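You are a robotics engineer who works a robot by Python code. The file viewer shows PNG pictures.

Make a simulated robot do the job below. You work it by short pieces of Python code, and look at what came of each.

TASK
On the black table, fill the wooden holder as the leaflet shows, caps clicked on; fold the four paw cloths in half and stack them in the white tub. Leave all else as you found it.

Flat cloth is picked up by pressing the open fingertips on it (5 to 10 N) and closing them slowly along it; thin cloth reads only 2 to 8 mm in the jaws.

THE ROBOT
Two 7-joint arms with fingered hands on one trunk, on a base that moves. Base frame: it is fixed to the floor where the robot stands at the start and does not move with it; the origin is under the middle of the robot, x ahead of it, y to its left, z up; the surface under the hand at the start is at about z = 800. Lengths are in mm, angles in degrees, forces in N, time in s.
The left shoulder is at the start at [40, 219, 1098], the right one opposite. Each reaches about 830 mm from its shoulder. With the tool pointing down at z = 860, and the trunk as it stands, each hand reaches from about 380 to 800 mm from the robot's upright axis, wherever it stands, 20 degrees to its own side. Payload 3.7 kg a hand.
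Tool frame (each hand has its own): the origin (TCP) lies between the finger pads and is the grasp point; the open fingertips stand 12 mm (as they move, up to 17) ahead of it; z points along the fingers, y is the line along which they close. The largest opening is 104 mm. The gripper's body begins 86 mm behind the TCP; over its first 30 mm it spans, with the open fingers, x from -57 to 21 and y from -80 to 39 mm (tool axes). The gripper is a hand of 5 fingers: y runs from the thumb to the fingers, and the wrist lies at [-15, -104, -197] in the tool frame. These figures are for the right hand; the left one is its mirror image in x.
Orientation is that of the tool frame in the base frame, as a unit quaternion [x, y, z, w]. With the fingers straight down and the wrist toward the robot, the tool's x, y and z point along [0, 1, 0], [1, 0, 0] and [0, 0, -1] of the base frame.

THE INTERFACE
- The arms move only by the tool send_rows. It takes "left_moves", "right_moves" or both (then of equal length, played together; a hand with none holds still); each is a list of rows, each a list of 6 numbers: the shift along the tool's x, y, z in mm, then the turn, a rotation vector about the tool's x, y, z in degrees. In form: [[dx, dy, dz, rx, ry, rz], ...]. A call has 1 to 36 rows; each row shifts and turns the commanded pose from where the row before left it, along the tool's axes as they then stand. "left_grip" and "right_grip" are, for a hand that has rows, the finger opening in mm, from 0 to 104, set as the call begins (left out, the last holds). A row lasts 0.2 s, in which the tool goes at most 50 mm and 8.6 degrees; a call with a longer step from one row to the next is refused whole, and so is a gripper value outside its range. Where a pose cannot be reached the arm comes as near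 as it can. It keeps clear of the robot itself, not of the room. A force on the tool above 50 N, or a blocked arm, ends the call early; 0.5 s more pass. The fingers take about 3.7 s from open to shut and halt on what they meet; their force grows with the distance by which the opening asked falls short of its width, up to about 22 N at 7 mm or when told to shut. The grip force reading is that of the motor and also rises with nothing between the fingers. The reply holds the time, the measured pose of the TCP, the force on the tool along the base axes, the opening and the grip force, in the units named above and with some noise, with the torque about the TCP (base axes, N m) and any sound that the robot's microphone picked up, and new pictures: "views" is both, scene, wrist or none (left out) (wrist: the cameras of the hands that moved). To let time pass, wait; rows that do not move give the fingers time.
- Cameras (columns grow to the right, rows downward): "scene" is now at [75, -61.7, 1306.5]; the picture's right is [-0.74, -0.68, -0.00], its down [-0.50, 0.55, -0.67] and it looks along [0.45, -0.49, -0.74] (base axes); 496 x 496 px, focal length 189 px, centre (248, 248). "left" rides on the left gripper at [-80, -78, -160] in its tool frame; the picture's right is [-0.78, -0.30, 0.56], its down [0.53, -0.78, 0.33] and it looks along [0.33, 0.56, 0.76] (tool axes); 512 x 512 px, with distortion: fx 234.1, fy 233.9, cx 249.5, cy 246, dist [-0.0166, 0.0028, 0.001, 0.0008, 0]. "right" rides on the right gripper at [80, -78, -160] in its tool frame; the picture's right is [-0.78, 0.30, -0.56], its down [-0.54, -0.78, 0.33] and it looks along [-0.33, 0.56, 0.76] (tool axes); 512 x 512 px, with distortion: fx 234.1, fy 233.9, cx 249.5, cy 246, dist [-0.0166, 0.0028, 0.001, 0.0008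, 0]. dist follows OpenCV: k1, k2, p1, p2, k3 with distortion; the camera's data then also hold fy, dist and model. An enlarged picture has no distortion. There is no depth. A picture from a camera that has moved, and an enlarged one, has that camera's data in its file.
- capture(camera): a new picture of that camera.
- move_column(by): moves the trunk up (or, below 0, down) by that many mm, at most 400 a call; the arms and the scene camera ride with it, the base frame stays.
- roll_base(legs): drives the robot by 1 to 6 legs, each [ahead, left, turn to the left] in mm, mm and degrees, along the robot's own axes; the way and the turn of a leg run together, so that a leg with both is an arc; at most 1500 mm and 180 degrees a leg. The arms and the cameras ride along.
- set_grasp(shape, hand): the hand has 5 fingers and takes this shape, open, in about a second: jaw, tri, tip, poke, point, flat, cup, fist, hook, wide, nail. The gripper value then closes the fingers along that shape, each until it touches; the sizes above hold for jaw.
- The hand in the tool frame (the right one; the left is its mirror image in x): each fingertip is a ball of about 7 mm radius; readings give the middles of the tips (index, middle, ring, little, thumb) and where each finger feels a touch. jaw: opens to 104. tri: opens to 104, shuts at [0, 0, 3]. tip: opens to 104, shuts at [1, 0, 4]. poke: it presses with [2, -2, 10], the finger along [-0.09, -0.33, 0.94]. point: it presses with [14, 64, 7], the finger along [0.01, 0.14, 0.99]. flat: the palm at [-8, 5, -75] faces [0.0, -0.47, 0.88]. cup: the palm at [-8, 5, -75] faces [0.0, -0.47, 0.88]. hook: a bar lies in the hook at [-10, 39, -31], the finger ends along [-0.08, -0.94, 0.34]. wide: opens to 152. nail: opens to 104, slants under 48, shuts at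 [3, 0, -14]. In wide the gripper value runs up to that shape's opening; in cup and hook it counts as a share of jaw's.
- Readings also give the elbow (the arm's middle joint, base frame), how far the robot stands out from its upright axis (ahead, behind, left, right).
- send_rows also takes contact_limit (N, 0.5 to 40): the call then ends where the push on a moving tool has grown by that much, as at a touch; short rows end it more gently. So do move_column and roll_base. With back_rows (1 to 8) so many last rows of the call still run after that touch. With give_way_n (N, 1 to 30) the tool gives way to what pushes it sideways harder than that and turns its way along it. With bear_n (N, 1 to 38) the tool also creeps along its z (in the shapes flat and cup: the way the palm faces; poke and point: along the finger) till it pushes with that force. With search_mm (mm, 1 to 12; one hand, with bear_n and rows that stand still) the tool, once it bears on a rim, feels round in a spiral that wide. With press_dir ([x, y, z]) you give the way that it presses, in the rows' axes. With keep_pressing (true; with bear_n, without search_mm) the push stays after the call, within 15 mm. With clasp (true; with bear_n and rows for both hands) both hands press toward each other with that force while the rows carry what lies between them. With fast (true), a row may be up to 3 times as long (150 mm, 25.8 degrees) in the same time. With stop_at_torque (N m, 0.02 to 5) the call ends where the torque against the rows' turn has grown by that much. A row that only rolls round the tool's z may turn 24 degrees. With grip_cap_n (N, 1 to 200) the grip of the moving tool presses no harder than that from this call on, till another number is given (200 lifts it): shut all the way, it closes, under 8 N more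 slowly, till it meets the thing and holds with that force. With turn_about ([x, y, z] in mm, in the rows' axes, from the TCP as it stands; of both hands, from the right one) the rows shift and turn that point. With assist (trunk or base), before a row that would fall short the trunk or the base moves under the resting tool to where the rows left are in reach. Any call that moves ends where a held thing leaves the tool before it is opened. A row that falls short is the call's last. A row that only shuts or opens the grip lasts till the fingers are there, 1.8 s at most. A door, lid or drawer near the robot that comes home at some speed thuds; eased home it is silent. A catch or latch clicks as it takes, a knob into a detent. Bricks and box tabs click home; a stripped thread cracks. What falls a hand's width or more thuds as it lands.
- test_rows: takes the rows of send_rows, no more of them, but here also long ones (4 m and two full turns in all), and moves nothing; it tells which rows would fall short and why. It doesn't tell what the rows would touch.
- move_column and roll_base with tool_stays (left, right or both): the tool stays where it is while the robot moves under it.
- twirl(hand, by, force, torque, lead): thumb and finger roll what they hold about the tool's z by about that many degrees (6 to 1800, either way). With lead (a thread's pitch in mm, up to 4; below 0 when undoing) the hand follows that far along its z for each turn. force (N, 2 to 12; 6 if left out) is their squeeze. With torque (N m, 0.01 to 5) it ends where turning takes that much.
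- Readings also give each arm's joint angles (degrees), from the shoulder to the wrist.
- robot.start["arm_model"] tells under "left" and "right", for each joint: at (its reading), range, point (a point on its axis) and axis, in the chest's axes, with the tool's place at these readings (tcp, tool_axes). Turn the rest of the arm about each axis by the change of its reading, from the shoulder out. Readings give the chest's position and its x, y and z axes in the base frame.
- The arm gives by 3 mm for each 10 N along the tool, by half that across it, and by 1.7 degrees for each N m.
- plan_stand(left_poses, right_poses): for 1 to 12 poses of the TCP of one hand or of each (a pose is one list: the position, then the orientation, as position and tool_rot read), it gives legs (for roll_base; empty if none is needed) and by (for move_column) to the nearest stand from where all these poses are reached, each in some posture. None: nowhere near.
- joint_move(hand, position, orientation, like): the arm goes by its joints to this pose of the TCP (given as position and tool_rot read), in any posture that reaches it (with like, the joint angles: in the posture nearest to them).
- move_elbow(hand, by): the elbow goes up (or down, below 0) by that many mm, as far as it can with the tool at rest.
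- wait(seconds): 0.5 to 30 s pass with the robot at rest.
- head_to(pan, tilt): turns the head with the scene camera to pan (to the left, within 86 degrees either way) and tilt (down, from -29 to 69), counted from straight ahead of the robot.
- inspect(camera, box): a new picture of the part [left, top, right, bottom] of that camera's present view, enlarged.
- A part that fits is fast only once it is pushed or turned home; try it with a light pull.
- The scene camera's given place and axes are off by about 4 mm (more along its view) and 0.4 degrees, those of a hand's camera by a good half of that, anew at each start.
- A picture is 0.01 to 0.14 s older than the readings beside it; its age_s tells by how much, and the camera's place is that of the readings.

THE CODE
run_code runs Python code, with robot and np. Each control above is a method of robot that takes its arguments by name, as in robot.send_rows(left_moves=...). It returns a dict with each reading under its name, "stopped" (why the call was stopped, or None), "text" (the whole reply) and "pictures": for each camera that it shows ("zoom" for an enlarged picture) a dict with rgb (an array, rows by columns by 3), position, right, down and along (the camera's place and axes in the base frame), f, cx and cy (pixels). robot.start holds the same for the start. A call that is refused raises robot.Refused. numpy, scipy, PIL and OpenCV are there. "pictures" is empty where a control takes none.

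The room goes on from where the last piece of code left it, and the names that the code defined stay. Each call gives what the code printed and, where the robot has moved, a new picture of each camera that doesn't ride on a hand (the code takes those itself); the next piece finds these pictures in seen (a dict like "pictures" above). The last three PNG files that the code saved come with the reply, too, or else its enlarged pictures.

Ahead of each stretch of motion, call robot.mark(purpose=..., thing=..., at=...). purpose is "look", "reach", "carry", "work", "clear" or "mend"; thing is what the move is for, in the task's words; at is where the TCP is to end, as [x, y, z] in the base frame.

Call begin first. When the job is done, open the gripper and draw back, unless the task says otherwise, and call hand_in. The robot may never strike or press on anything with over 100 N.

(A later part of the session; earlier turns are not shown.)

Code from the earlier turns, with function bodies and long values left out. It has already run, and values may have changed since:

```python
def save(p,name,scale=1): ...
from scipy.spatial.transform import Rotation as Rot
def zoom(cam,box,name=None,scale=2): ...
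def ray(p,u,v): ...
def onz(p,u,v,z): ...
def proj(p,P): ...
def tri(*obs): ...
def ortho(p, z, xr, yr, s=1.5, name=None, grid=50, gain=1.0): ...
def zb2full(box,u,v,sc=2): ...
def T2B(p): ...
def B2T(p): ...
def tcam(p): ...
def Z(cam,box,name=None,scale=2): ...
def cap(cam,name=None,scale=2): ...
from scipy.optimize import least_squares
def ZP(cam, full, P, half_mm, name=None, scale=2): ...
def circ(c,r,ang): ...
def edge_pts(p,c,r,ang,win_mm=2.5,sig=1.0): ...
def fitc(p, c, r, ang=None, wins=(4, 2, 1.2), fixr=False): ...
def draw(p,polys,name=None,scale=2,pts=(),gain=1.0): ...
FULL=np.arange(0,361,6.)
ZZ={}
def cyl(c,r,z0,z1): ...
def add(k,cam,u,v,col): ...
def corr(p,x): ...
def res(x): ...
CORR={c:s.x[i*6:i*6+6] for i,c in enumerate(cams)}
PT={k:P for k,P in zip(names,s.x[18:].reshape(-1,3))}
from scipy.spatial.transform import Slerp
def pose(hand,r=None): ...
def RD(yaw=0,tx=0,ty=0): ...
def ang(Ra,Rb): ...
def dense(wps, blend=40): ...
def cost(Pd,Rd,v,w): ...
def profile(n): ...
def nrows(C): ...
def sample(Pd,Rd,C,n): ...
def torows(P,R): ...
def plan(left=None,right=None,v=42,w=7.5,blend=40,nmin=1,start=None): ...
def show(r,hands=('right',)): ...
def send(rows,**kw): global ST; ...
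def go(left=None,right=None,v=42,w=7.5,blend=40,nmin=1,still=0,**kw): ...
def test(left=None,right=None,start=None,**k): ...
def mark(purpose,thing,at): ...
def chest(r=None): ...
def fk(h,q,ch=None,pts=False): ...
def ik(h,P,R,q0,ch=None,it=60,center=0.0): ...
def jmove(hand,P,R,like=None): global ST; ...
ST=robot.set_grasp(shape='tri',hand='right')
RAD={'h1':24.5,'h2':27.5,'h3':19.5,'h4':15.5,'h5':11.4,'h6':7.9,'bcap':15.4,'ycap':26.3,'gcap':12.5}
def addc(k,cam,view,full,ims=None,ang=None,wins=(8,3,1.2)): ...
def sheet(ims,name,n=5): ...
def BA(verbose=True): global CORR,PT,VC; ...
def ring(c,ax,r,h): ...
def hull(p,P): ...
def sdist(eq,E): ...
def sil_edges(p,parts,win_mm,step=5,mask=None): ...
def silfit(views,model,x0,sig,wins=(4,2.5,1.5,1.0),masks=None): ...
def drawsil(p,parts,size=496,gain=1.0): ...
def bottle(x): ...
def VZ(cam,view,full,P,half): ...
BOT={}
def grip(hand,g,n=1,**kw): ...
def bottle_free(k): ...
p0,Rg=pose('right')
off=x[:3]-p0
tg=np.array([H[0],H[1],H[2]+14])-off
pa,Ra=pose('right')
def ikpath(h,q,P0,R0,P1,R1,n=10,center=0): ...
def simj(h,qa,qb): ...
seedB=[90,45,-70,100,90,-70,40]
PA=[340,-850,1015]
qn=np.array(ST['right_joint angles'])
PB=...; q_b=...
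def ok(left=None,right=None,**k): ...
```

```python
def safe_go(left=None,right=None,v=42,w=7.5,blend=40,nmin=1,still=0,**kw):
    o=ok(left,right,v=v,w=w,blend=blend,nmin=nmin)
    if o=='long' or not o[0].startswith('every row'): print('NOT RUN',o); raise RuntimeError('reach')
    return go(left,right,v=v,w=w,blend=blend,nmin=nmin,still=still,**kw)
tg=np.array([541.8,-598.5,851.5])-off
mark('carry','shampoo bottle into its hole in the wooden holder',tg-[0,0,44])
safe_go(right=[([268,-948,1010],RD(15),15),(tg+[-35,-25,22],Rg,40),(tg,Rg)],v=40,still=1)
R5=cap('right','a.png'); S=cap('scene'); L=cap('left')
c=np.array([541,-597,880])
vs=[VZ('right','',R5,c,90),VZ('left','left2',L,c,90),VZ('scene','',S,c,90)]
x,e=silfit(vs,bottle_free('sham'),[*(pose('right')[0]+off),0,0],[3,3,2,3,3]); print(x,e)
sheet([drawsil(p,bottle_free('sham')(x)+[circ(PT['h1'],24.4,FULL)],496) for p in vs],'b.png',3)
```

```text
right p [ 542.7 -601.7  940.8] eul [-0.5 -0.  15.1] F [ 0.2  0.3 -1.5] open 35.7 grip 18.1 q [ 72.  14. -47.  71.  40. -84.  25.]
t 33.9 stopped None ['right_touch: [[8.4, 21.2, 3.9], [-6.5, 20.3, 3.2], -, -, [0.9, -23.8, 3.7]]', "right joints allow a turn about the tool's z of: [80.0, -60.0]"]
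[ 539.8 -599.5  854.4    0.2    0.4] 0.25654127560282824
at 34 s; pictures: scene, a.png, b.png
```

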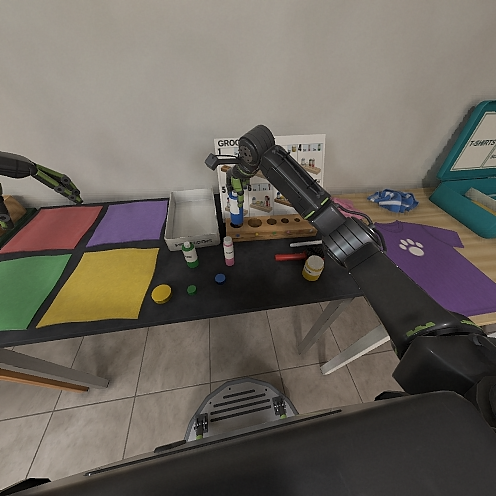

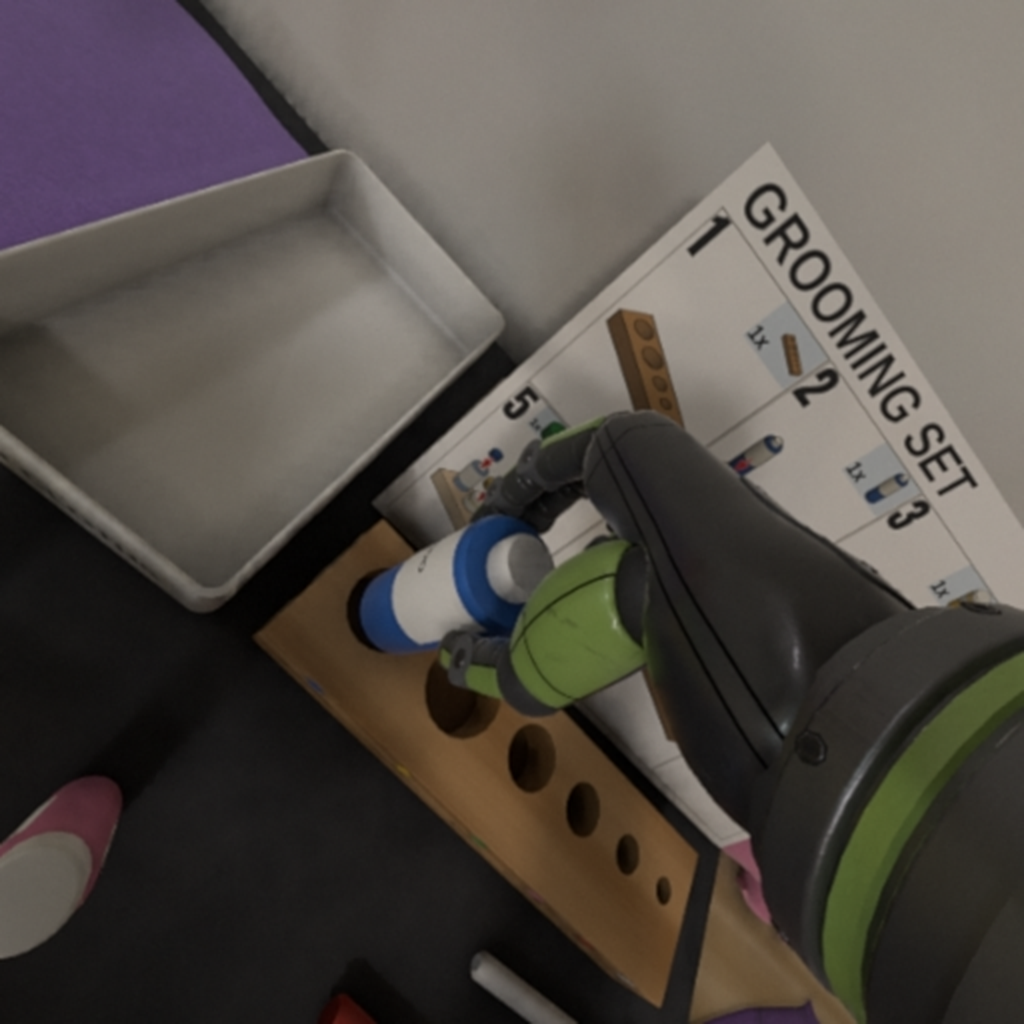

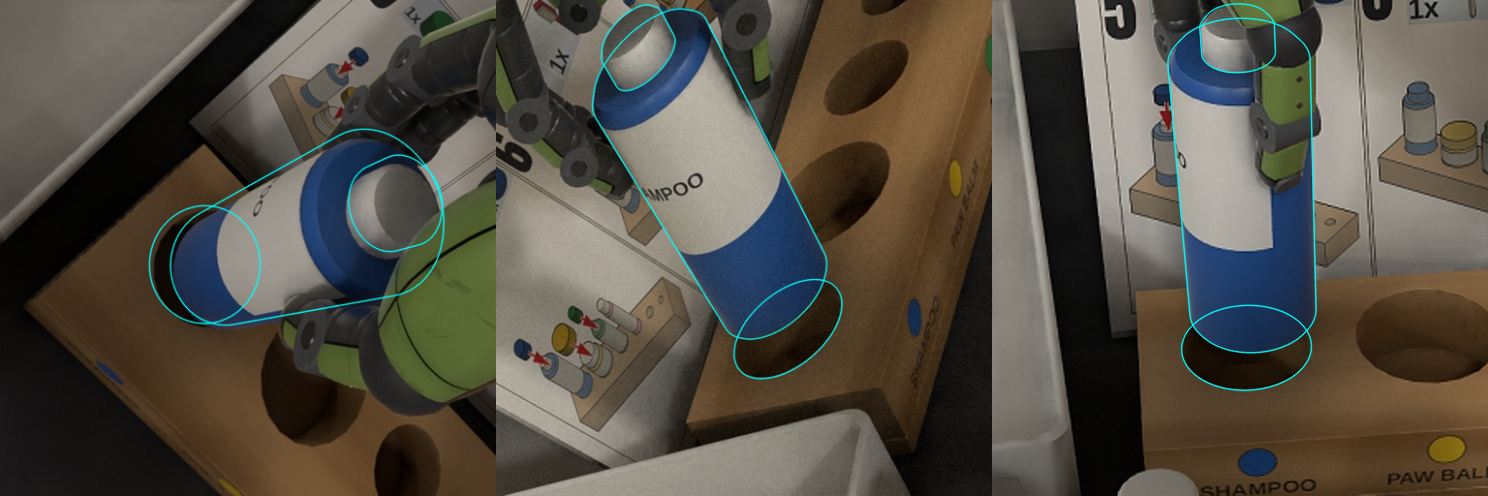

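```python
RAD.update({'h1':24.35,'h2':27.35,'h3':19.35,'h4':15.35,'h5':11.35,'h6':7.85})
def register(cam,full,view='',keys=('h1','h2','h3','h4','h5','h6'),occl=(),ims=None,sig=None):
    # small pose correction of this view so that the visible hole rims sit on the model
    x0=CORR[cam]+VC.get(view,0); zs={}
    for k in keys:
        uv=proj(corr(full,x0),PT[k])
        if (uv<10).any() or (uv>full['rgb'].shape[0]-10).any(): continue
        zs[k]=ZP(cam,corr(full,x0),PT[k],45)
    sig=np.array(sig if sig is not None else ([2,2,2,.3,.3,.3] if cam=='right' else [1,1,1,.15,.15,.15])); dx=np.zeros(6)
    for w in(4,2,1.2):
        ED={}
        for k,z in zs.items():
            zc=corr(z,x0+dx); an=np.arange(0,360,6.); uv=proj(zc,circ(PT[k],RAD[k],an)); keep=np.ones(len(an),bool)
            for P in occl: keep&=sdist(hull(zc,P)[1],uv)>3*zc['f']/np.linalg.norm(PT[k]-zc['position'])
            E=edge_pts(zc,PT[k],RAD[k],an[keep],w)
            if len(E)>5: ED[k]=E
        def res(d):
            o=[]
            for k,E in ED.items():
                zc=corr(zs[k],x0+d); D=np.outer((E[:,0]-zc['cx'])/zc['f'],zc['right'])+np.outer((E[:,1]-zc['cy'])/zc['f'],zc['down'])+zc['along']
                Q=zc['position']+D*((PT[k][2]-zc['position'][2])/D[:,2])[:,None]
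                o.append(np.linalg.norm(Q[:,:2]-PT[k][:2],axis=1)-RAD[k])
            return np.r_[np.concatenate(o),d/sig*0.4]
        s=least_squares(res,dx,loss='cauchy',f_scale=max(0.25,w/6)); dx=s.x
    with np.printoptions(precision=2): print(cam,'reg',dx,round(float(np.median(np.abs(s.fun))),2),{k:len(E) for k,E in ED.items()})
    return x0+dx
def VX(cam,full,x,P,half): return corr(ZP(cam,corr(full,x),P,half),x)
def check(model,x0,sig,hole,keys,half=90,use=('right','left','scene'),occl=(),name='b.png',ctr=None,wins=(4,2.5,1.5,1.0)):
    parts=model(np.array(x0,float)); c=np.vstack(parts).mean(0) if ctr is None else ctr; vs=[]; XS={}
    for cam in use:
        full=cap(cam); kk=keys[cam] if isinstance(keys,dict) else keys
        xx=register(cam,full,'left2' if cam=='left' else '',kk,list(parts)+list(occl)); XS[cam]=xx; vs.append(VX(cam,full,xx,c,half))
    x,e=silfit(vs,model,x0,sig,wins); print('fit',x,round(e,2),'to hole',PT[hole]-x[:3])
    sheet([drawsil(p,model(x)+[circ(PT[hole],RAD[hole],FULL)],496) for p in vs],name,len(vs))
    return x,vs,XS
x,vs,XS=check(bottle_free('sham'),x,[3,3,2,3,3],'h1',{'right':('h1','h3','h4','h5','h6'),'left':('h1','h3','h4','h5','h6'),'scene':('h1','h2','h3','h4','h5')})
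for i in range(3):
    two=[v for j,v in enumerate(vs) if j!=i]; print(silfit(two,bottle_free('sham'),x,[3,3,2,3,3],(1.5,1)))
```

```text
right reg [ 0.2  -0.02 -3.96  0.5  -0.08  0.38] 0.08 {'h1': 26, 'h3': 60, 'h4': 60, 'h5': 60, 'h6': 60}
left reg [ 4.37  2.19 -0.08  0.21 -0.5   0.08] 0.13 {'h1': 38, 'h3': 60, 'h4': 60, 'h5': 60, 'h6': 60}
scene reg [-0.06  4.7   0.19  0.38  0.01  0.04] 0.09 {'h1': 35, 'h2': 60, 'h3': 60, 'h4': 60, 'h5': 60}
fit [ 539.6 -599.4  854.3   -0.3    0.5] 0.26 to hole [  1.6   2.9 -16.8]
(array([ 539.8, -599.5,  854.3,   -0.3,    0.5]), 0.22683794479660968)
(array([ 539.1, -599.3,  854.9,   -0.6,    0.4]), 0.17380527002291496)
(array([ 539.4, -599.3,  854.2,   -0.2,    0.4]), 0.23796262026638992)
at 34 s; pictures: b.png
```

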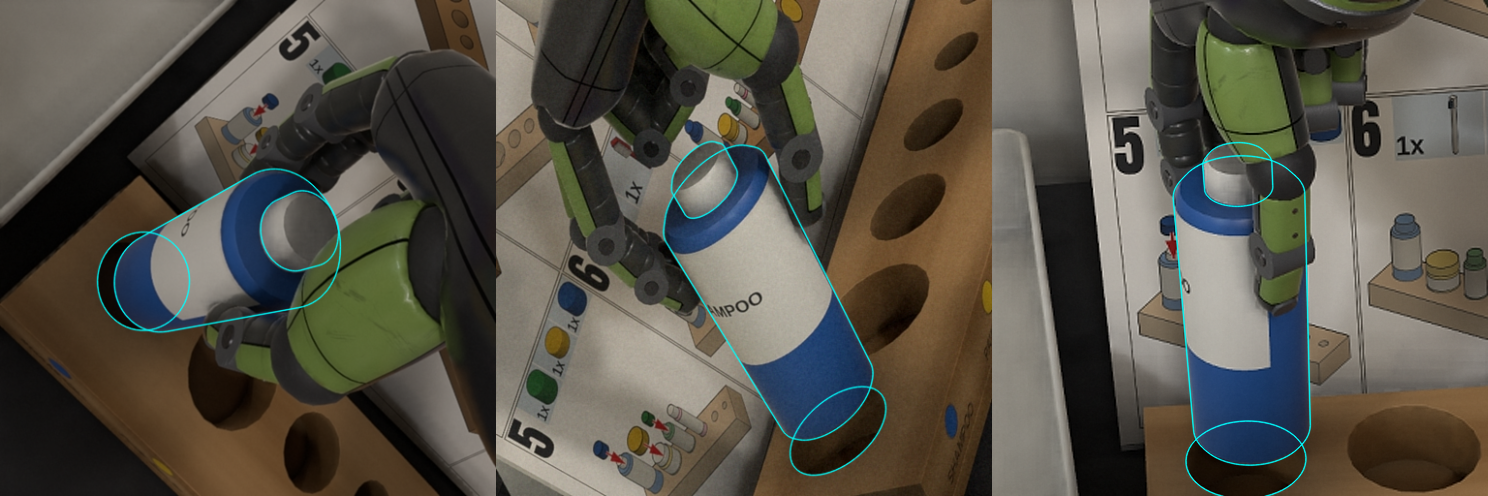

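```python
def aligned(x,target,hand='right',tilt=True):
    # hand pose that puts the fitted part (bottom x[:3], tilts x[3:5]) upright with its bottom at target
    p,R=pose(hand); ax=np.array([np.tan(np.radians(x[3])),np.tan(np.radians(x[4])),1]); ax/=np.linalg.norm(ax)
    Q=Rot.from_rotvec(np.cross(ax,[0,0,1])).as_matrix() if tilt else np.eye(3)
    return np.array(target)+Q@(p-x[:3]), Q@R
def lower(pa,Ra,depth,limit=4,step=5,hand='right',**kw):
    p,R=pose(hand); n=int(np.ceil(depth/step))
    P=[p,p+(pa-p)*[0.7,0.7,0.45],pa]+[pa-[0,0,depth*(i+1)/n] for i in range(n)]
    Rs=[R,Slerp([0,1],Rot.from_matrix([R,Ra]))(0.7).as_matrix()]+[Ra]*(n+1)
    return send({hand+'_moves':torows(np.array(P),np.array(Rs))},contact_limit=limit,**kw)
pa,Ra=aligned(x,PT['h1']+[0,0,6]); print(pa)
lower(pa,Ra,44)
print('bottom z',pose('right')[0][2]-(pa[2]-843.5))
Z('scene',[200,160,290,250],'a.png')
```

```text
[ 544.8 -599.5  930. ]
right p [ 544.5 -599.8  895.6] eul [ 0.1  0.2 14.6] F [ 0.3 -0.1 -0.8] open 36.1 grip 17.8 q [ 67.  13. -48.  70.  38. -80.  25.]
t 36.8 stopped stopped in row 11 (right hand): the force on the tool changed by as much as was asked; the commanded pose now lies on the row's line, as far along as the tool got ['right_touch: [[7.6, 21.5, 3.6], [-6.8, 19.4, 4.2], -, -, [0.7, -23.8, 2.9]]', "right joints allow a turn about the tool's z of: [80.0, -60.0]", "stopped in row 11 (right hand): the force on the tool changed by as much as was asked; the commanded pose now lies on the row's line, as far along as the tool got"]
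bottom z 809.108038177207
at 37 s; pictures: scene, a.png
```

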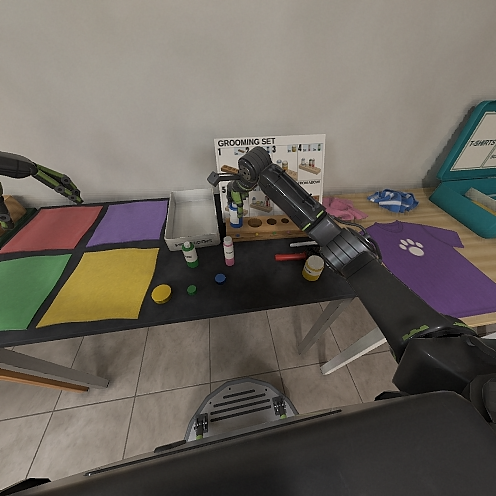

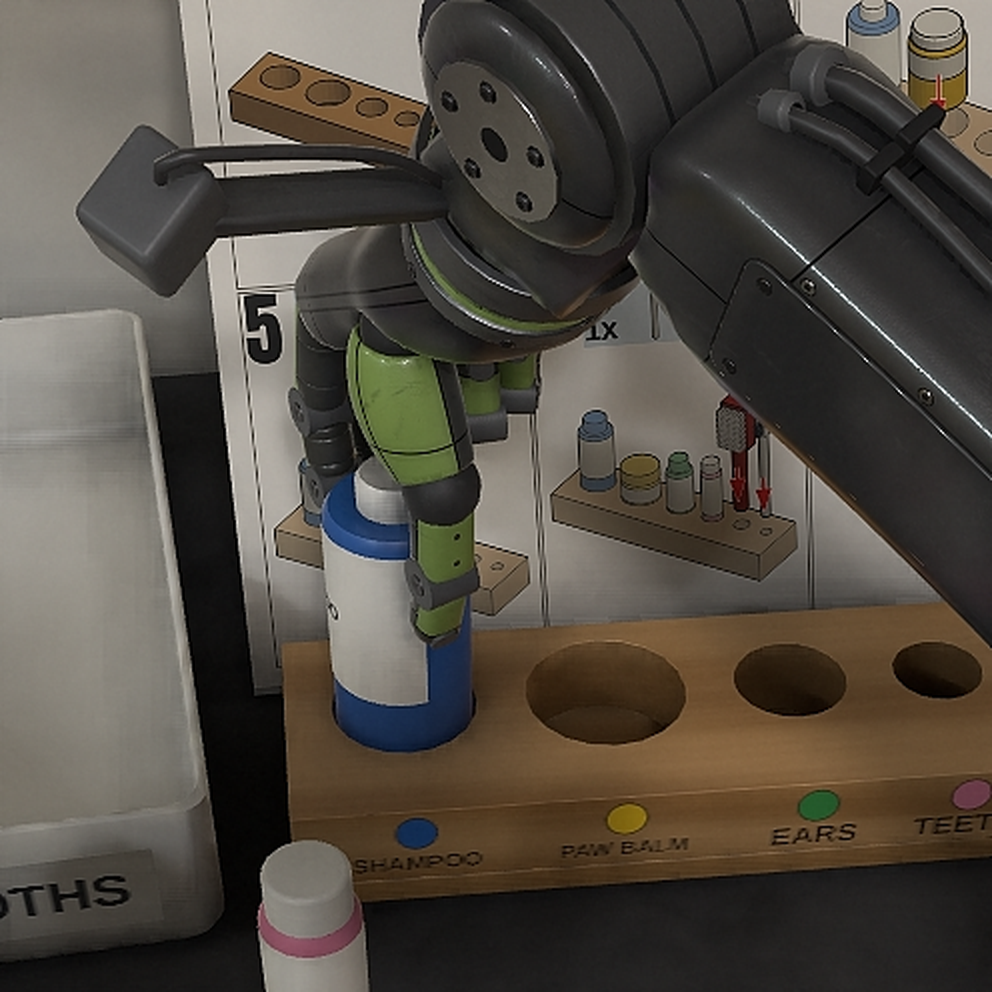

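```python
p,R=pose('right'); B=BOT['balm']; gb=np.array([B[0]+0.3,B[1]-0.3,797.3+51])
way=[(p+[0,0,75],R,30),(gb+[25,15,85],RD(15),40),(gb+[0,0,45],RD(15))]
hb=PT['h2']+[3,-3,51+14]
print(ok(right=way+[(gb,RD(15),0),(gb+[0,0,75],RD(15)),(hb+[-30,-15,15],RD(15)),(hb,RD(15)),(hb-[0,0,45],RD(15))],v=50))
mark('clear','shampoo bottle',p+[0,0,75])
grip('right',58)
mark('reach','paw balm jar',gb)
safe_go(right=way,right_grip=74,still=1)
R6=cap('right','a.png'); S=cap('scene')
vs=[VZ('right','',R6,B[:3]+[0,0,35],70)]
x,e=silfit(vs,bottle_free('balm'),[*B[:3],0,0],[3,3,0.3,0.05,0.05]); print(x,e)
sheet([drawsil(p,bottle_free('balm')(x),496) for p in vs],'b.png',1)
```

```text
['every row is in reach']
right p [ 544.3 -599.7  895.5] eul [ 0.1  0.2 14.6] F [-0.1 -0.  -0.5] open 58.5 grip 0.1 q [ 67.  13. -48.  70.  38. -80.  25.]
t 38.2 stopped None ['left_mean force: [0.09, -0.15, -0.01]', 'right_mean force: [0.02, -0.29, -0.34]', "right joints allow a turn about the tool's z of: [80.0, -60.0]"]
right p [ 311.4 -807.3  892.5] eul [ 0.4 -0.2 15.1] F [ 0.1  0.  -0.3] open 74.1 grip 0.2 q [ 26.  65. -16. 131.  60. -81.  32.]
t 41.2 stopped None ["right joints allow a turn about the tool's z of: [120.0, -210.0]"]
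[ 310.3 -805.8  796.    -0.2    0. ] 0.060023236317903864
at 41 s; pictures: scene, a.png, b.png
```

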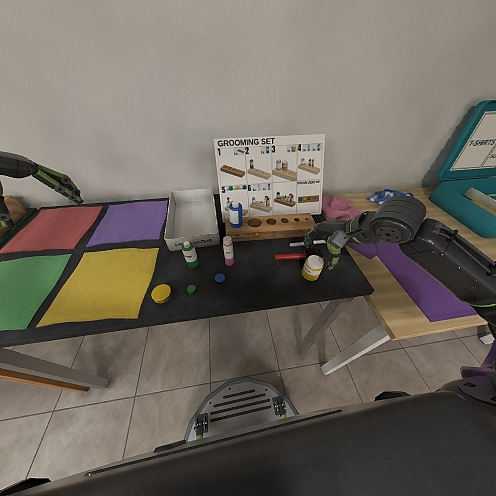

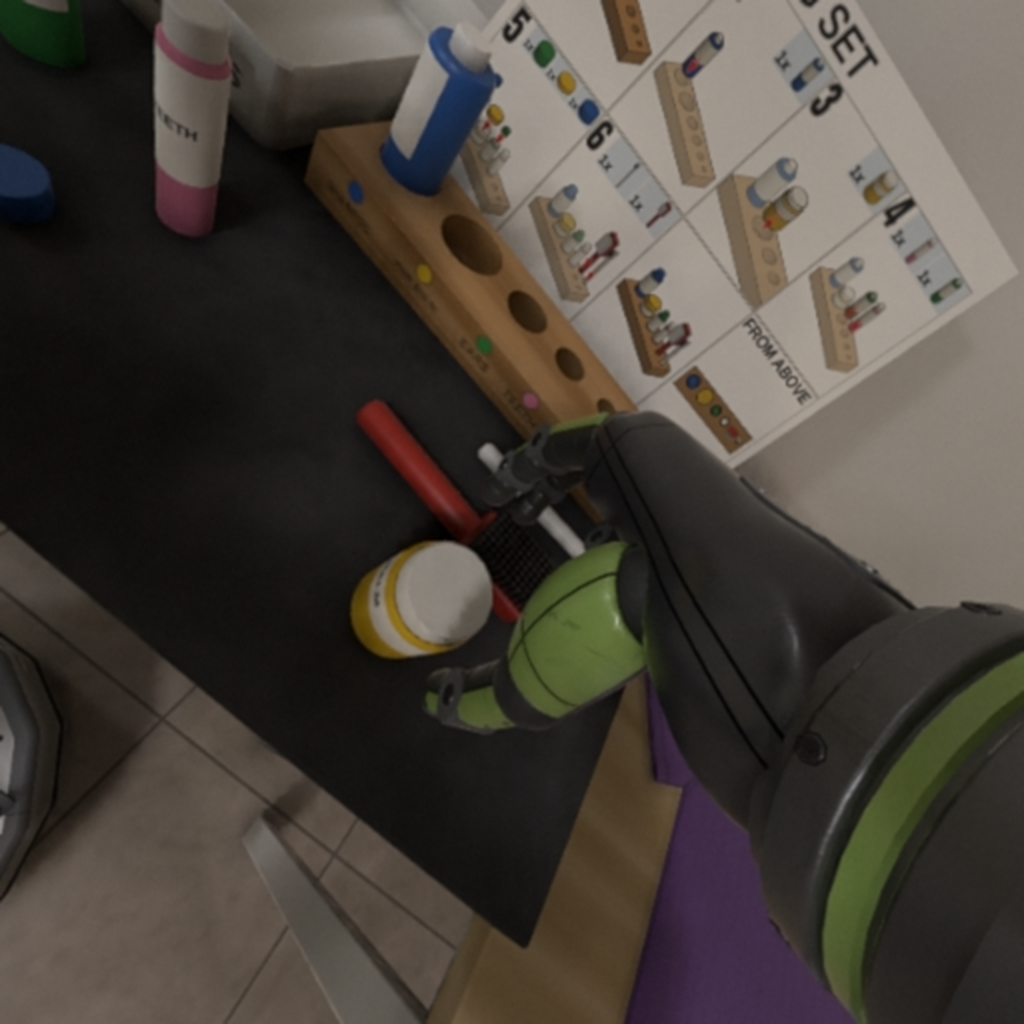

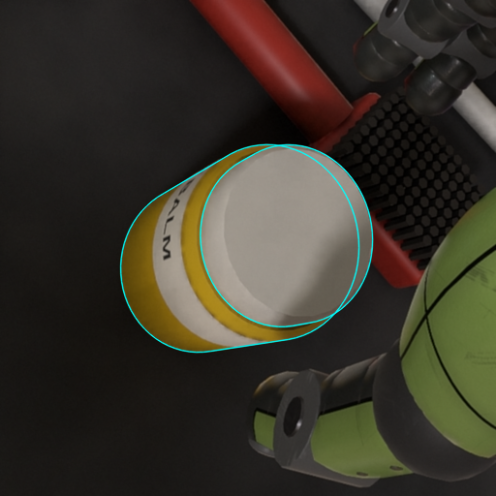

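```python
gb=np.array([310.8,-805.8,848.0])
safe_go(right=[(gb,RD(15))],v=25,right_grip=66)
grip('right',35,grip_cap_n=18)
def inhand(k,x0,half=70):
    Rr=cap('right'); vs=[VZ('right','',Rr,np.array(x0[:3])+[0,0,BOT[k][6]/2],half)]
    x,e=silfit(vs,bottle_free(k),x0,[3,3,0.3,2,2]); print('in hand',x,round(e,2),'from TCP',x[:3]-pose('right')[0]); return x,vs
x,vs=inhand('balm',[*x[:3],0,0])
p0,Rg=pose('right'); off=x[:3]-p0
assert ST['right_finger_force']>8
DH=np.array([2.6,-2.3,-1.0])
tg=PT['h2']+[0,0,13]-off+DH
mark('carry','paw balm jar into its hole in the wooden holder',tg-[0,0,43])
safe_go(right=[(p0+[0,0,80],Rg,50),(tg+[-45,-25,18],Rg,40),(tg,RD(15))],v=38,still=1)
KEY={'right':('h2','h4','h5','h6'),'left':('h3','h4','h5','h6'),'scene':('h2','h3','h4')}
SH=bottle_free('sham')(np.r_[PT['h1'][:2],807.5,0,0])
x,vs,XS=check(bottle_free('balm'),[*(pose('right')[0]+off-DH),0,0],[3,3,2,3,3],'h2',KEY,half=75,occl=SH)
```

```text
right p [ 311.3 -805.2  847.8] eul [-0.2  0.1 15.1] F [ 0.5 -0.1 -0.2] open 65.0 grip 0.1 q [ 19.  64. -19. 130.  53. -76.  32.]
t 42.8 stopped None ["right joints allow a turn about the tool's z of: [50.0, -210.0]"]
right p [ 311.3 -805.3  847.4] eul [-0.3  0.2 15.1] F [ 0.6 -0.4 -0.1] open 44.5 grip 18.2 q [ 19.  64. -19. 130.  53. -76.  32.]
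t 44.1 stopped None ['left_mean force: [0.27, 0.1, -0.26]', 'right_mean force: [0.08, -0.33, 0.05]', 'right_touch: [[8.3, 24.9, 3.4], [-7.3, 26.6, 2.4], -, -, [-0.1, -24.6, 3.4]]', "right joints allow a turn about the tool's z of: [50.0, -210.0]"]
in hand [ 310.4 -805.7  795.9    0.1    0.2] 0.09 from TCP [ -0.9  -0.4 -51.5]
right p [ 541.5 -667.4  901.9] eul [-0.3 -0.  15.2] F [ 0.1  0.1 -1.1] open 42.9 grip 17.8 q [ 65.  21. -42.  75.  41. -81.  19.]
t 47.6 stopped None ['right_touch: [[7.6, 25.1, 3.7], [-8.1, 27.0, 4.0], -, -, [-1.0, -25.2, 2.5]]', "right joints allow a turn about the tool's z of: [100.0, -70.0]"]
right reg [ 0.55 -0.55 -3.39  0.58 -0.02  0.46] 0.08 {'h2': 24, 'h4': 60, 'h5': 60, 'h6': 60}
left reg [ 6.1   2.28 -0.04  0.25 -0.7   0.13] 0.12 {'h3': 32, 'h4': 60, 'h5': 60, 'h6': 60}
scene reg [-0.04  2.27 -0.2   0.18  0.01 -0.03] 0.08 {'h2': 33, 'h3': 60, 'h4': 60}
fit [ 541.  -665.6  853.3   -0.2   -0.7] 0.17 to hole [ -2.8   0.2 -16. ]
at 48 s; pictures: scene, b.png
```

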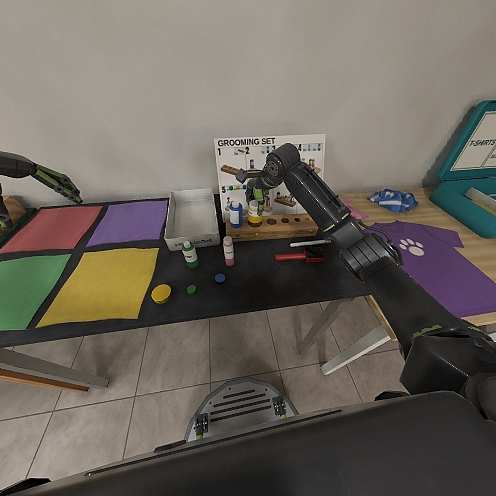

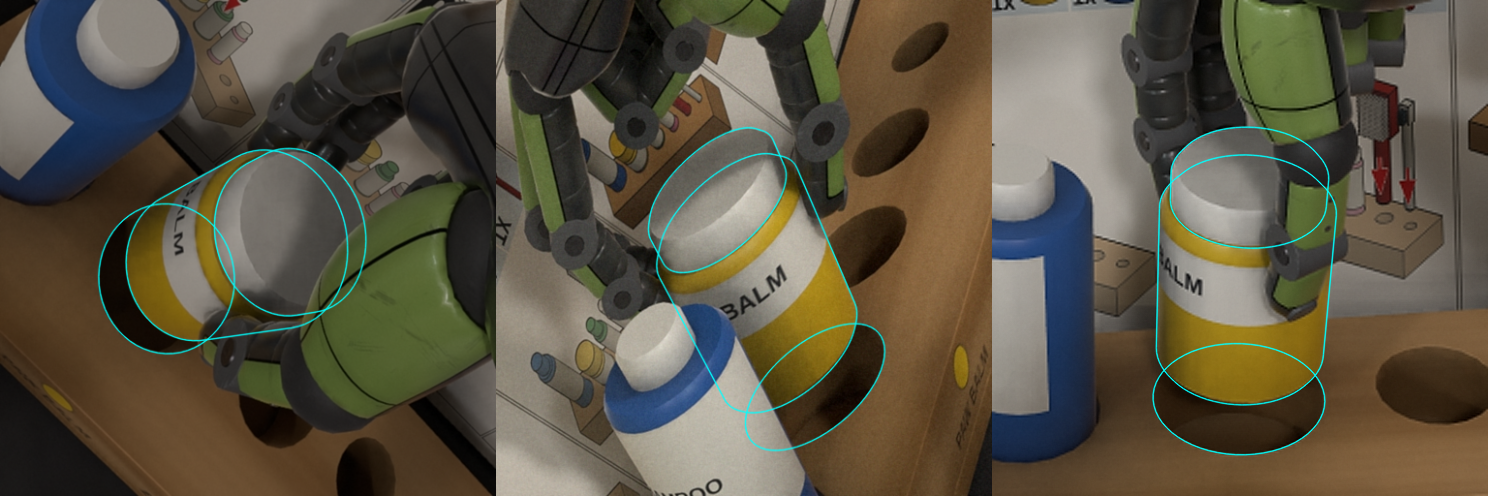

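```python
xs=[]
for i in range(3):
    two=[v for j,v in enumerate(vs) if j!=i]; xs.append(silfit(two,bottle_free('balm'),x,[3,3,2,3,3],(1.5,1))[0]); print(xs[-1])
assert np.ptp(np.array(xs)[:,:2],axis=0).max()<1.5
pa,Ra=aligned(x,PT['h2']+[0,0,6]); print(pa)
lower(pa,Ra,43)
print('bottom z',pose('right')[0][2]-(pa[2]-843.4))
Z('scene',[210,170,300,260],'a.png')
```

```text
[ 541.1 -665.7  853.3    0.    -0.8]
[ 540.7 -665.6  854.    -0.4   -0.7]
[ 541.  -665.7  853.2   -0.2   -0.6]
[ 538.9 -666.7  891.9]
right p [ 538.4 -666.5  858. ] eul [-0.8  0.1 15.2] F [ 0.5 -0.   0.1] open 42.9 grip 17.7 q [ 60.  21. -44.  76.  39. -77.  19.]
t 50.4 stopped stopped in row 11 (right hand): the force on the tool changed by as much as was asked; the commanded pose now lies on the row's line, as far along as the tool got ['right_touch: [[8.4, 25.1, 3.3], [-7.1, 26.5, 4.3], -, -, [-0.6, -24.6, 3.6]]', "right joints allow a turn about the tool's z of: [90.0, -70.0]", "stopped in row 11 (right hand): the force on the tool changed by as much as was asked; the commanded pose now lies on the row's line, as far along as the tool got"]
bottom z 809.4564605071556
at 50 s; pictures: scene, a.png
```

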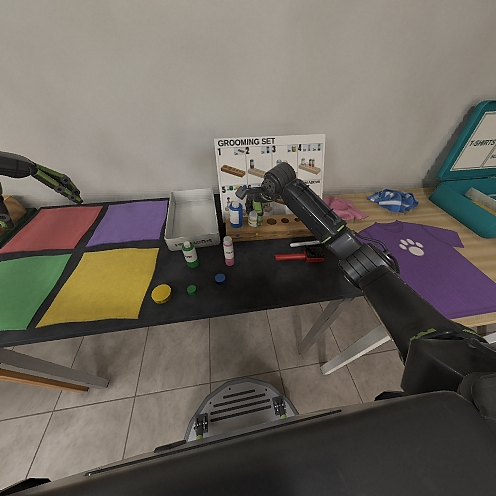

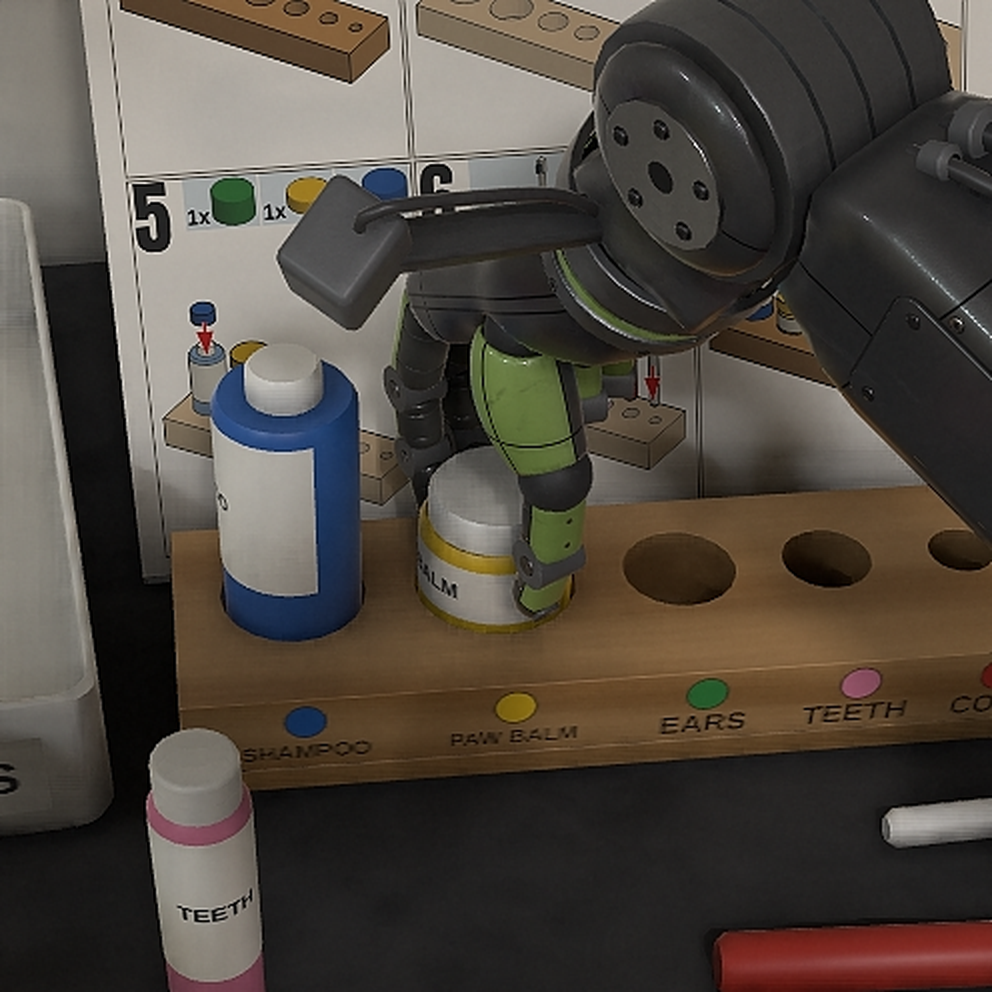

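```python
p,R=pose('right'); B=BOT['ears']; YE=28; gb=np.array([B[0]+0.5,B[1]-0.3,797.3+73])
way=[(p+[0,0,105],R,45),(gb+[15,-60,95],RD(YE-4),40),(gb+[0,0,52],RD(YE))]
hb=PT['h3']+[3,-3,73+14]
print(ok(right=way+[(gb,RD(YE),0),(gb+[0,0,125],RD(YE)),(hb+[-20,30,70],RD(15)),(hb,RD(15)),(hb-[0,0,45],RD(15))],v=50))
mark('clear','paw balm jar',p+[0,0,105])
grip('right',63)
mark('reach','ear bottle',gb)
safe_go(right=way,right_grip=58,still=1)
R7=cap('right','a.png')
vs=[VZ('right','',R7,B[:3]+[0,0,45],70)]
x,e=silfit(vs,bottle_free('ears'),[*B[:3],0,0],[3,3,0.3,0.05,0.05]); print(x,e)
sheet([drawsil(p,bottle_free('ears')(x),496) for p in vs],'b.png',1)
```

```text
['every row is in reach']
right p [ 538.2 -666.6  857.5] eul [-0.8  0.1 15.2] F [ 0.4 -0.1 -0.4] open 63.5 grip 0.1 q [ 60.  22. -44.  76.  39. -77.  20.]
t 51.7 stopped None ['left_mean force: [-0.33, -0.43, -0.36]', 'right_mean force: [0.37, -0.23, -0.02]', "right joints allow a turn about the tool's z of: [90.0, -70.0]"]
right p [ 409.2 -435.4  923.7] eul [ 0.   0.3 27.7] F [ 0.5 -0.  -0.2] open 57.8 grip 0.1 q [ 72.   4. -62.  88.  43. -88.  44.]
t 54.4 stopped None ["right joints allow a turn about the tool's z of: [90.0, -100.0]"]
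[ 409.1 -437.   795.    -0.4    0. ] 0.09608806064758442
at 54 s; pictures: scene, a.png, b.png
```

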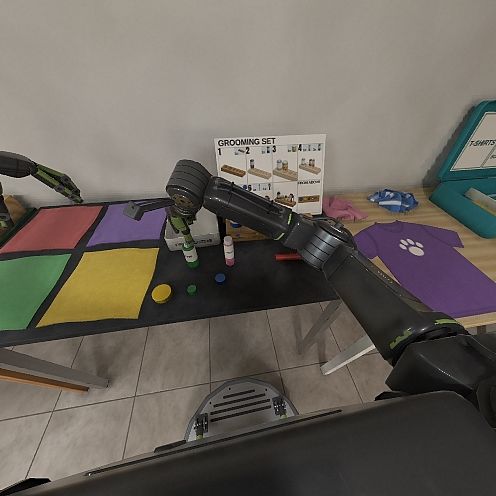

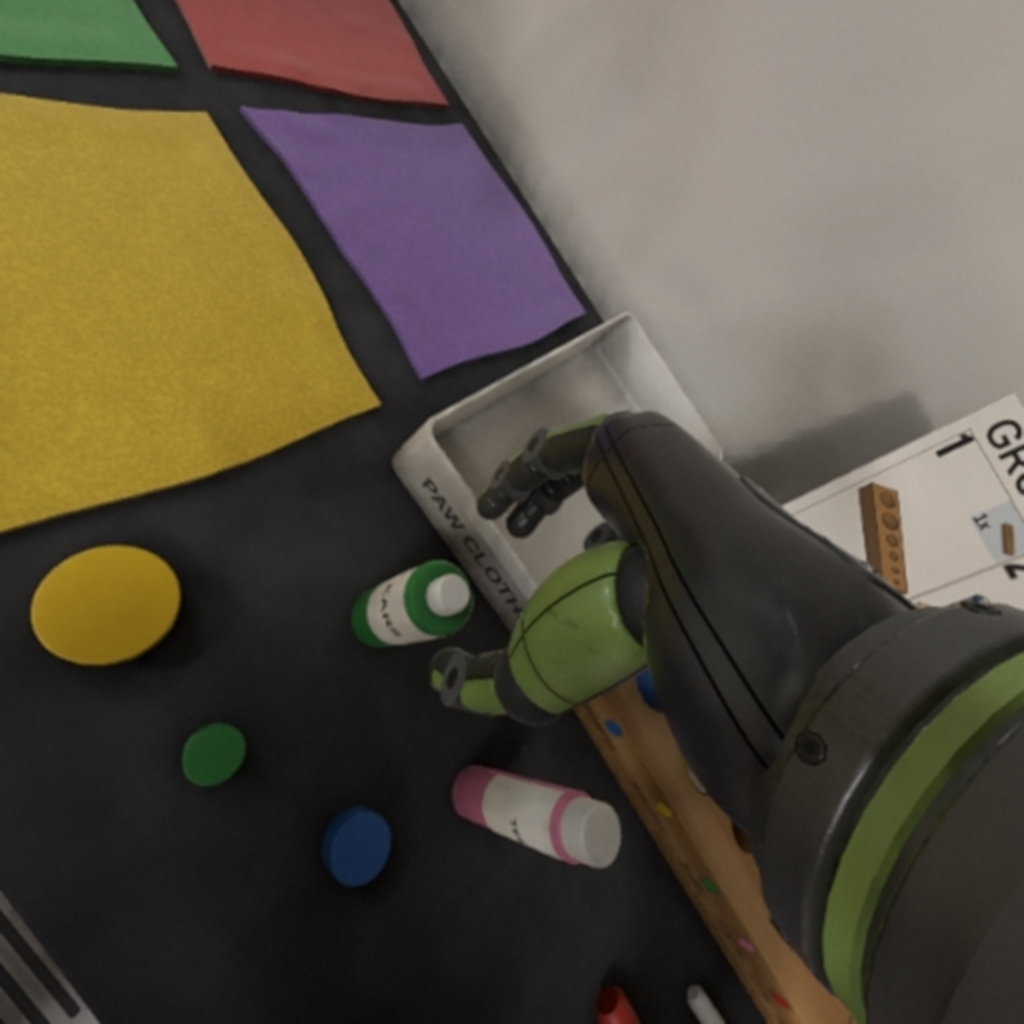

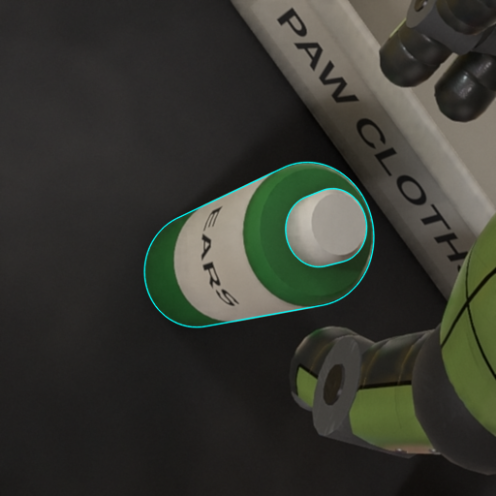

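```python
ims=[]
def capmodel(r,h):
    def m(x):
        ax=np.array([np.tan(np.radians(x[3])),np.tan(np.radians(x[4])),1]); ax/=np.linalg.norm(ax); c=x[:3]
        return [np.vstack([ring(c,ax,r,0),ring(c,ax,r,h-0.6),ring(c,ax,r-0.6,h)])]
    return m
CAPS={}; S=cap('scene'); 
for k in('bcap','gcap','ycap'):
    c=PT[k]-[0,0,7]
    vv=[corr(ZZ[k,'scene'],CORR['scene']+VC['scene1']) if k!='gcap' else VZ('scene','',S,c,40),VZ('left','left2',cap('left'),c,40),VZ('right','',R7,c,40)]
    m=lambda x:capmodel(x[3],x[4])(np.r_[x[:3],0,0])
    for v in vv:
        xx,e=silfit([v],m,[*PT[k][:2],797,RAD[k],14],[4,4,0.05,2,3]); print(k,xx,round(e,2)); ims.append(drawsil(v,m(xx),330))
    CAPS[k]=xx
sheet(ims,'a.png',3)
gb=np.array([409.4,-436.9,868.5])
safe_go(right=[(gb,RD(YE))],v=25,right_grip=50)
grip('right',18,grip_cap_n=18)
x,vs=inhand('ears',[*x[:3],0,0])
p0,Rg=pose('right'); offt=Rg.T@(x[:3]-p0); off=RD(15)@offt
assert ST['right_finger_force']>8
DH=np.array([0.8,-1.8,-2.5])
tg=PT['h3']+[0,0,13]-off+DH
mark('carry','ear bottle into its hole in the wooden holder',tg-[0,0,43])
safe_go(right=[(p0+[0,0,135],Rg,70),(tg+[-25,20,80],RD(15),55),(tg,RD(15))],v=40,still=1)
KEY={'right':('h3','h5','h6'),'left':('h3','h4','h5','h6'),'scene':('h3','h4','h5')}
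BA_=bottle_free('balm')(np.r_[PT['h2'][:2],807.5,0,0])
x,vs,XS=check(bottle_free('ears'),[*(pose('right')[0]+off-DH),0,0],[3,3,2,3,3],'h3',KEY,half=75,occl=SH+BA_)
```

```text
bcap [ 328.5 -521.5  797.    15.6   15.5] 0.03
bcap [ 328.8 -520.8  797.    15.6   15.7] 0.03
bcap [ 329.9 -521.   797.    15.4   15.3] 0.03
gcap [ 302.6 -437.7  797.    12.6   15.6] 0.03
gcap [ 303.1 -437.2  797.    12.6   15.6] 0.02
gcap [ 304.3 -438.4  797.    12.5   14.3] 0.02
ycap [ 303.6 -352.9  797.    26.6   15.7] 0.03
ycap [ 304.  -352.4  797.    26.6   15.4] 0.03
ycap [ 305.  -354.5  797.    26.3   14.9] 0.03
right p [ 409.3 -437.3  868.4] eul [ 0.4  0.1 28.4] F [0.2 0.1 0.2] open 48.3 grip 0.0 q [ 66.   6. -65.  89.  39. -82.  43.]
t 55.5 stopped None ["right joints allow a turn about the tool's z of: [90.0, -100.0]"]
right p [ 408.9 -437.   868.1] eul [ 0.4  0.1 28.4] F [ 0.4 -0.1  0. ] open 27.7 grip 17.7 q [ 66.   6. -65.  89.  39. -82.  43.]
t 56.8 stopped None ['left_mean force: [0.14, 0.02, -0.19]', 'right_mean force: [0.28, -0.09, 0.43]', 'right_touch: [[6.8, 17.4, 4.1], [-7.7, 16.0, 3.9], -, -, [1.5, -18.2, 2.8]]', "right joints allow a turn about the tool's z of: [90.0, -100.0]"]
in hand [ 407.7 -436.8  795.    -0.4    0.3] 0.16 from TCP [ -1.2   0.2 -73.1]
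right p [ 535.4 -732.1  922. ] eul [-0.3 -0.3 14.8] F [ 0.4  0.3 -1. ] open 27.4 grip 17.9 q [ 70.  34. -51.  78.  54. -77.  19.]
t 60.1 stopped None ['right_touch: [[7.0, 17.1, 4.6], [-7.0, 16.4, 5.3], -, -, [-0.3, -17.5, 3.0]]', "right joints allow a turn about the tool's z of: [110.0, -70.0]"]
right reg [-0.2  -1.   -2.87  0.45  0.    0.33] 0.06 {'h3': 24, 'h5': 60, 'h6': 60}
left reg [ 7.29  3.18  0.02  0.33 -0.88  0.19] 0.1 {'h3': 21, 'h4': 31, 'h5': 60, 'h6': 60}
scene reg [-0.04  4.64 -0.03  0.37  0.    0.02] 0.08 {'h3': 35, 'h4': 60, 'h5': 60}
fit [ 534.6 -729.5  852.8   -1.1    0.4] 0.19 to hole [  0.9   0.4 -15.4]
at 60 s; pictures: scene, a.png, b.png
```

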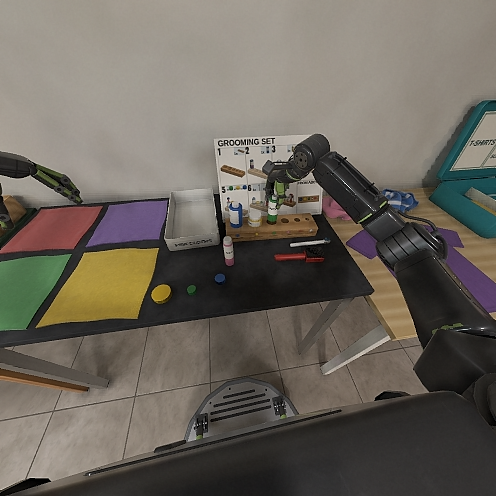

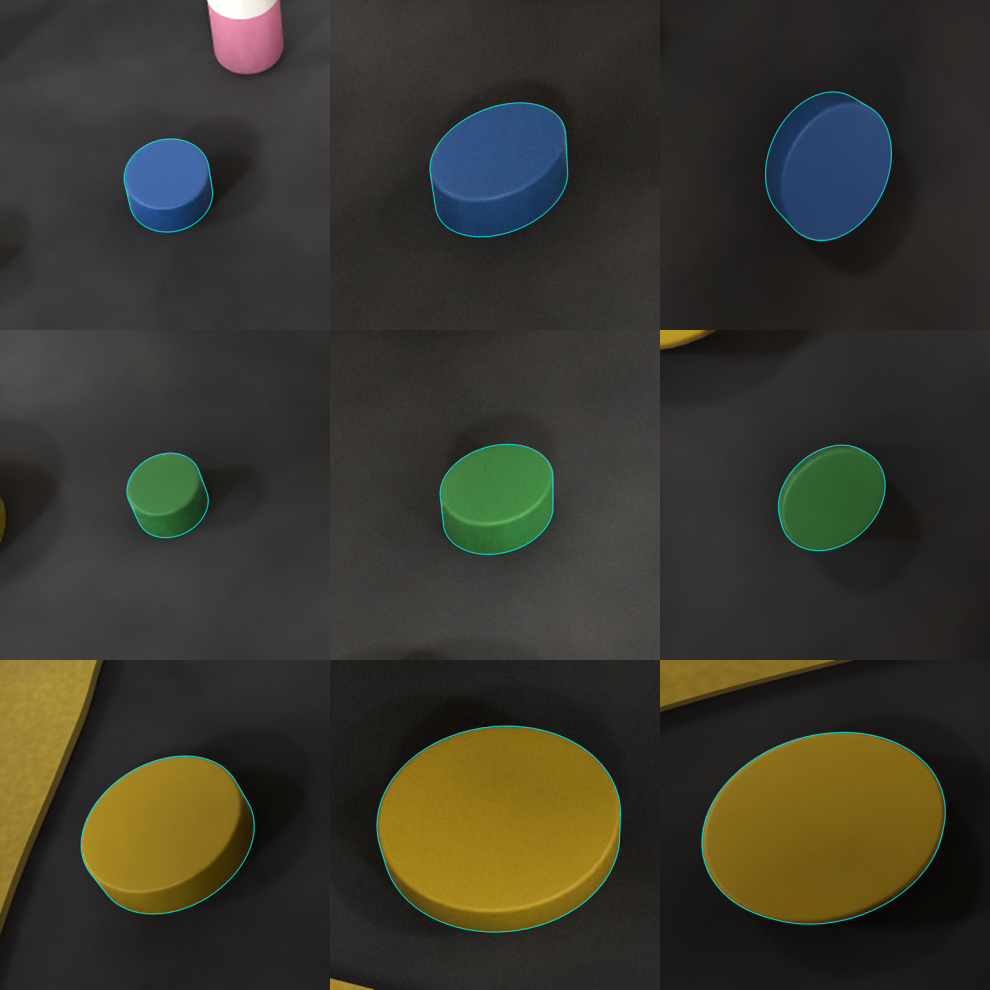

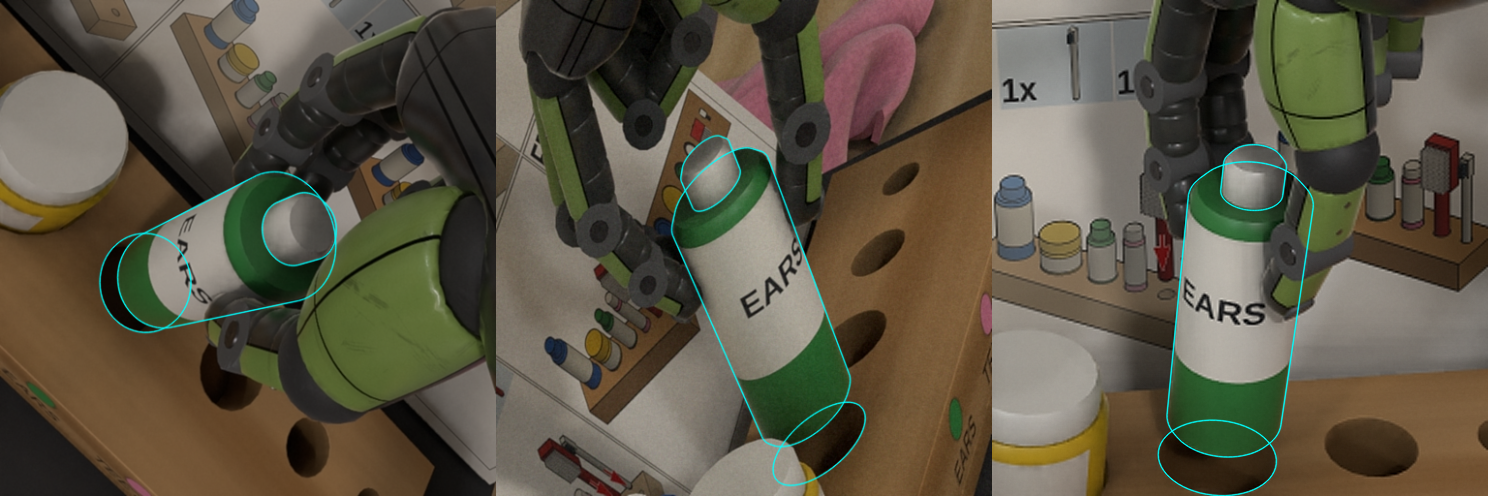

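```python
pa,Ra=aligned(x,PT['h3']+[0,0,6]); print(pa)
lower(pa,Ra,43)
bz=pose('right')[0][2]-(pa[2]-843.4); print('bottom z',bz); assert bz<812
p,R=pose('right'); B=BOT['teeth']; YE=20; gb=np.array([B[0]+1,B[1]-0.5,796+85])
way=[(p+[0,0,80],R,40),(gb+[25,-30,80],RD(YE),30),(gb+[0,0,55],RD(YE))]
mark('clear','ear bottle',p+[0,0,80])
grip('right',48)
mark('reach','teeth bottle',gb)
safe_go(right=way,right_grip=48,still=1)
R8=cap('right','a.png')
vs=[VZ('right','',R8,B[:3]+[0,0,55],75)]
x,e=silfit(vs,bottle_free('teeth'),[*B[:2],796,0,0],[3,3,0.3,0.05,0.05]); print(x,e)
sheet([drawsil(p,bottle_free('teeth')(x),496) for p in vs],'b.png',1)
```

```text
[ 537.7 -732.3  912.6]
right p [ 538.1 -731.1  879.3] eul [ 0.6  0.8 14.9] F [ 0.2 -0.5  0.4] open 27.4 grip 18.0 q [ 66.  33. -52.  76.  53. -73.  18.]
t 62.9 stopped stopped in row 11 (right hand): the force on the tool changed by as much as was asked; the commanded pose now lies on the row's line, as far along as the tool got ['right_touch: [[7.0, 16.9, 3.6], [-7.4, 15.8, 4.7], -, -, [-0.2, -18.5, 2.7]]', "right joints allow a turn about the tool's z of: [100.0, -60.0]", "stopped in row 11 (right hand): the force on the tool changed by as much as was asked; the commanded pose now lies on the row's line, as far along as the tool got"]
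bottom z 810.111942584557
right p [ 538.1 -731.4  878.9] eul [ 0.6  0.8 14.9] F [ 0.3 -0.3  0. ] open 48.6 grip 0.0 q [ 66.  33. -52.  76.  53. -73.  18.]
t 64.4 stopped None ['left_mean force: [0.04, -0.42, -0.47]', 'right_mean force: [0.19, -0.38, 0.21]', "right joints allow a turn about the tool's z of: [100.0, -60.0]"]
right p [ 395.  -557.   935.7] eul [ 0.1  0.1 19.7] F [ 0.3 -0.3 -0.1] open 48.6 grip 0.0 q [ 69.  22. -57. 107.  46. -95.  48.]
t 66.7 stopped None ["right joints allow a turn about the tool's z of: [150.0, -150.0]"]
[ 394.2 -556.2  795.9   -0.3    0. ] 0.09840337030349337
at 67 s; pictures: scene, a.png, b.png
```

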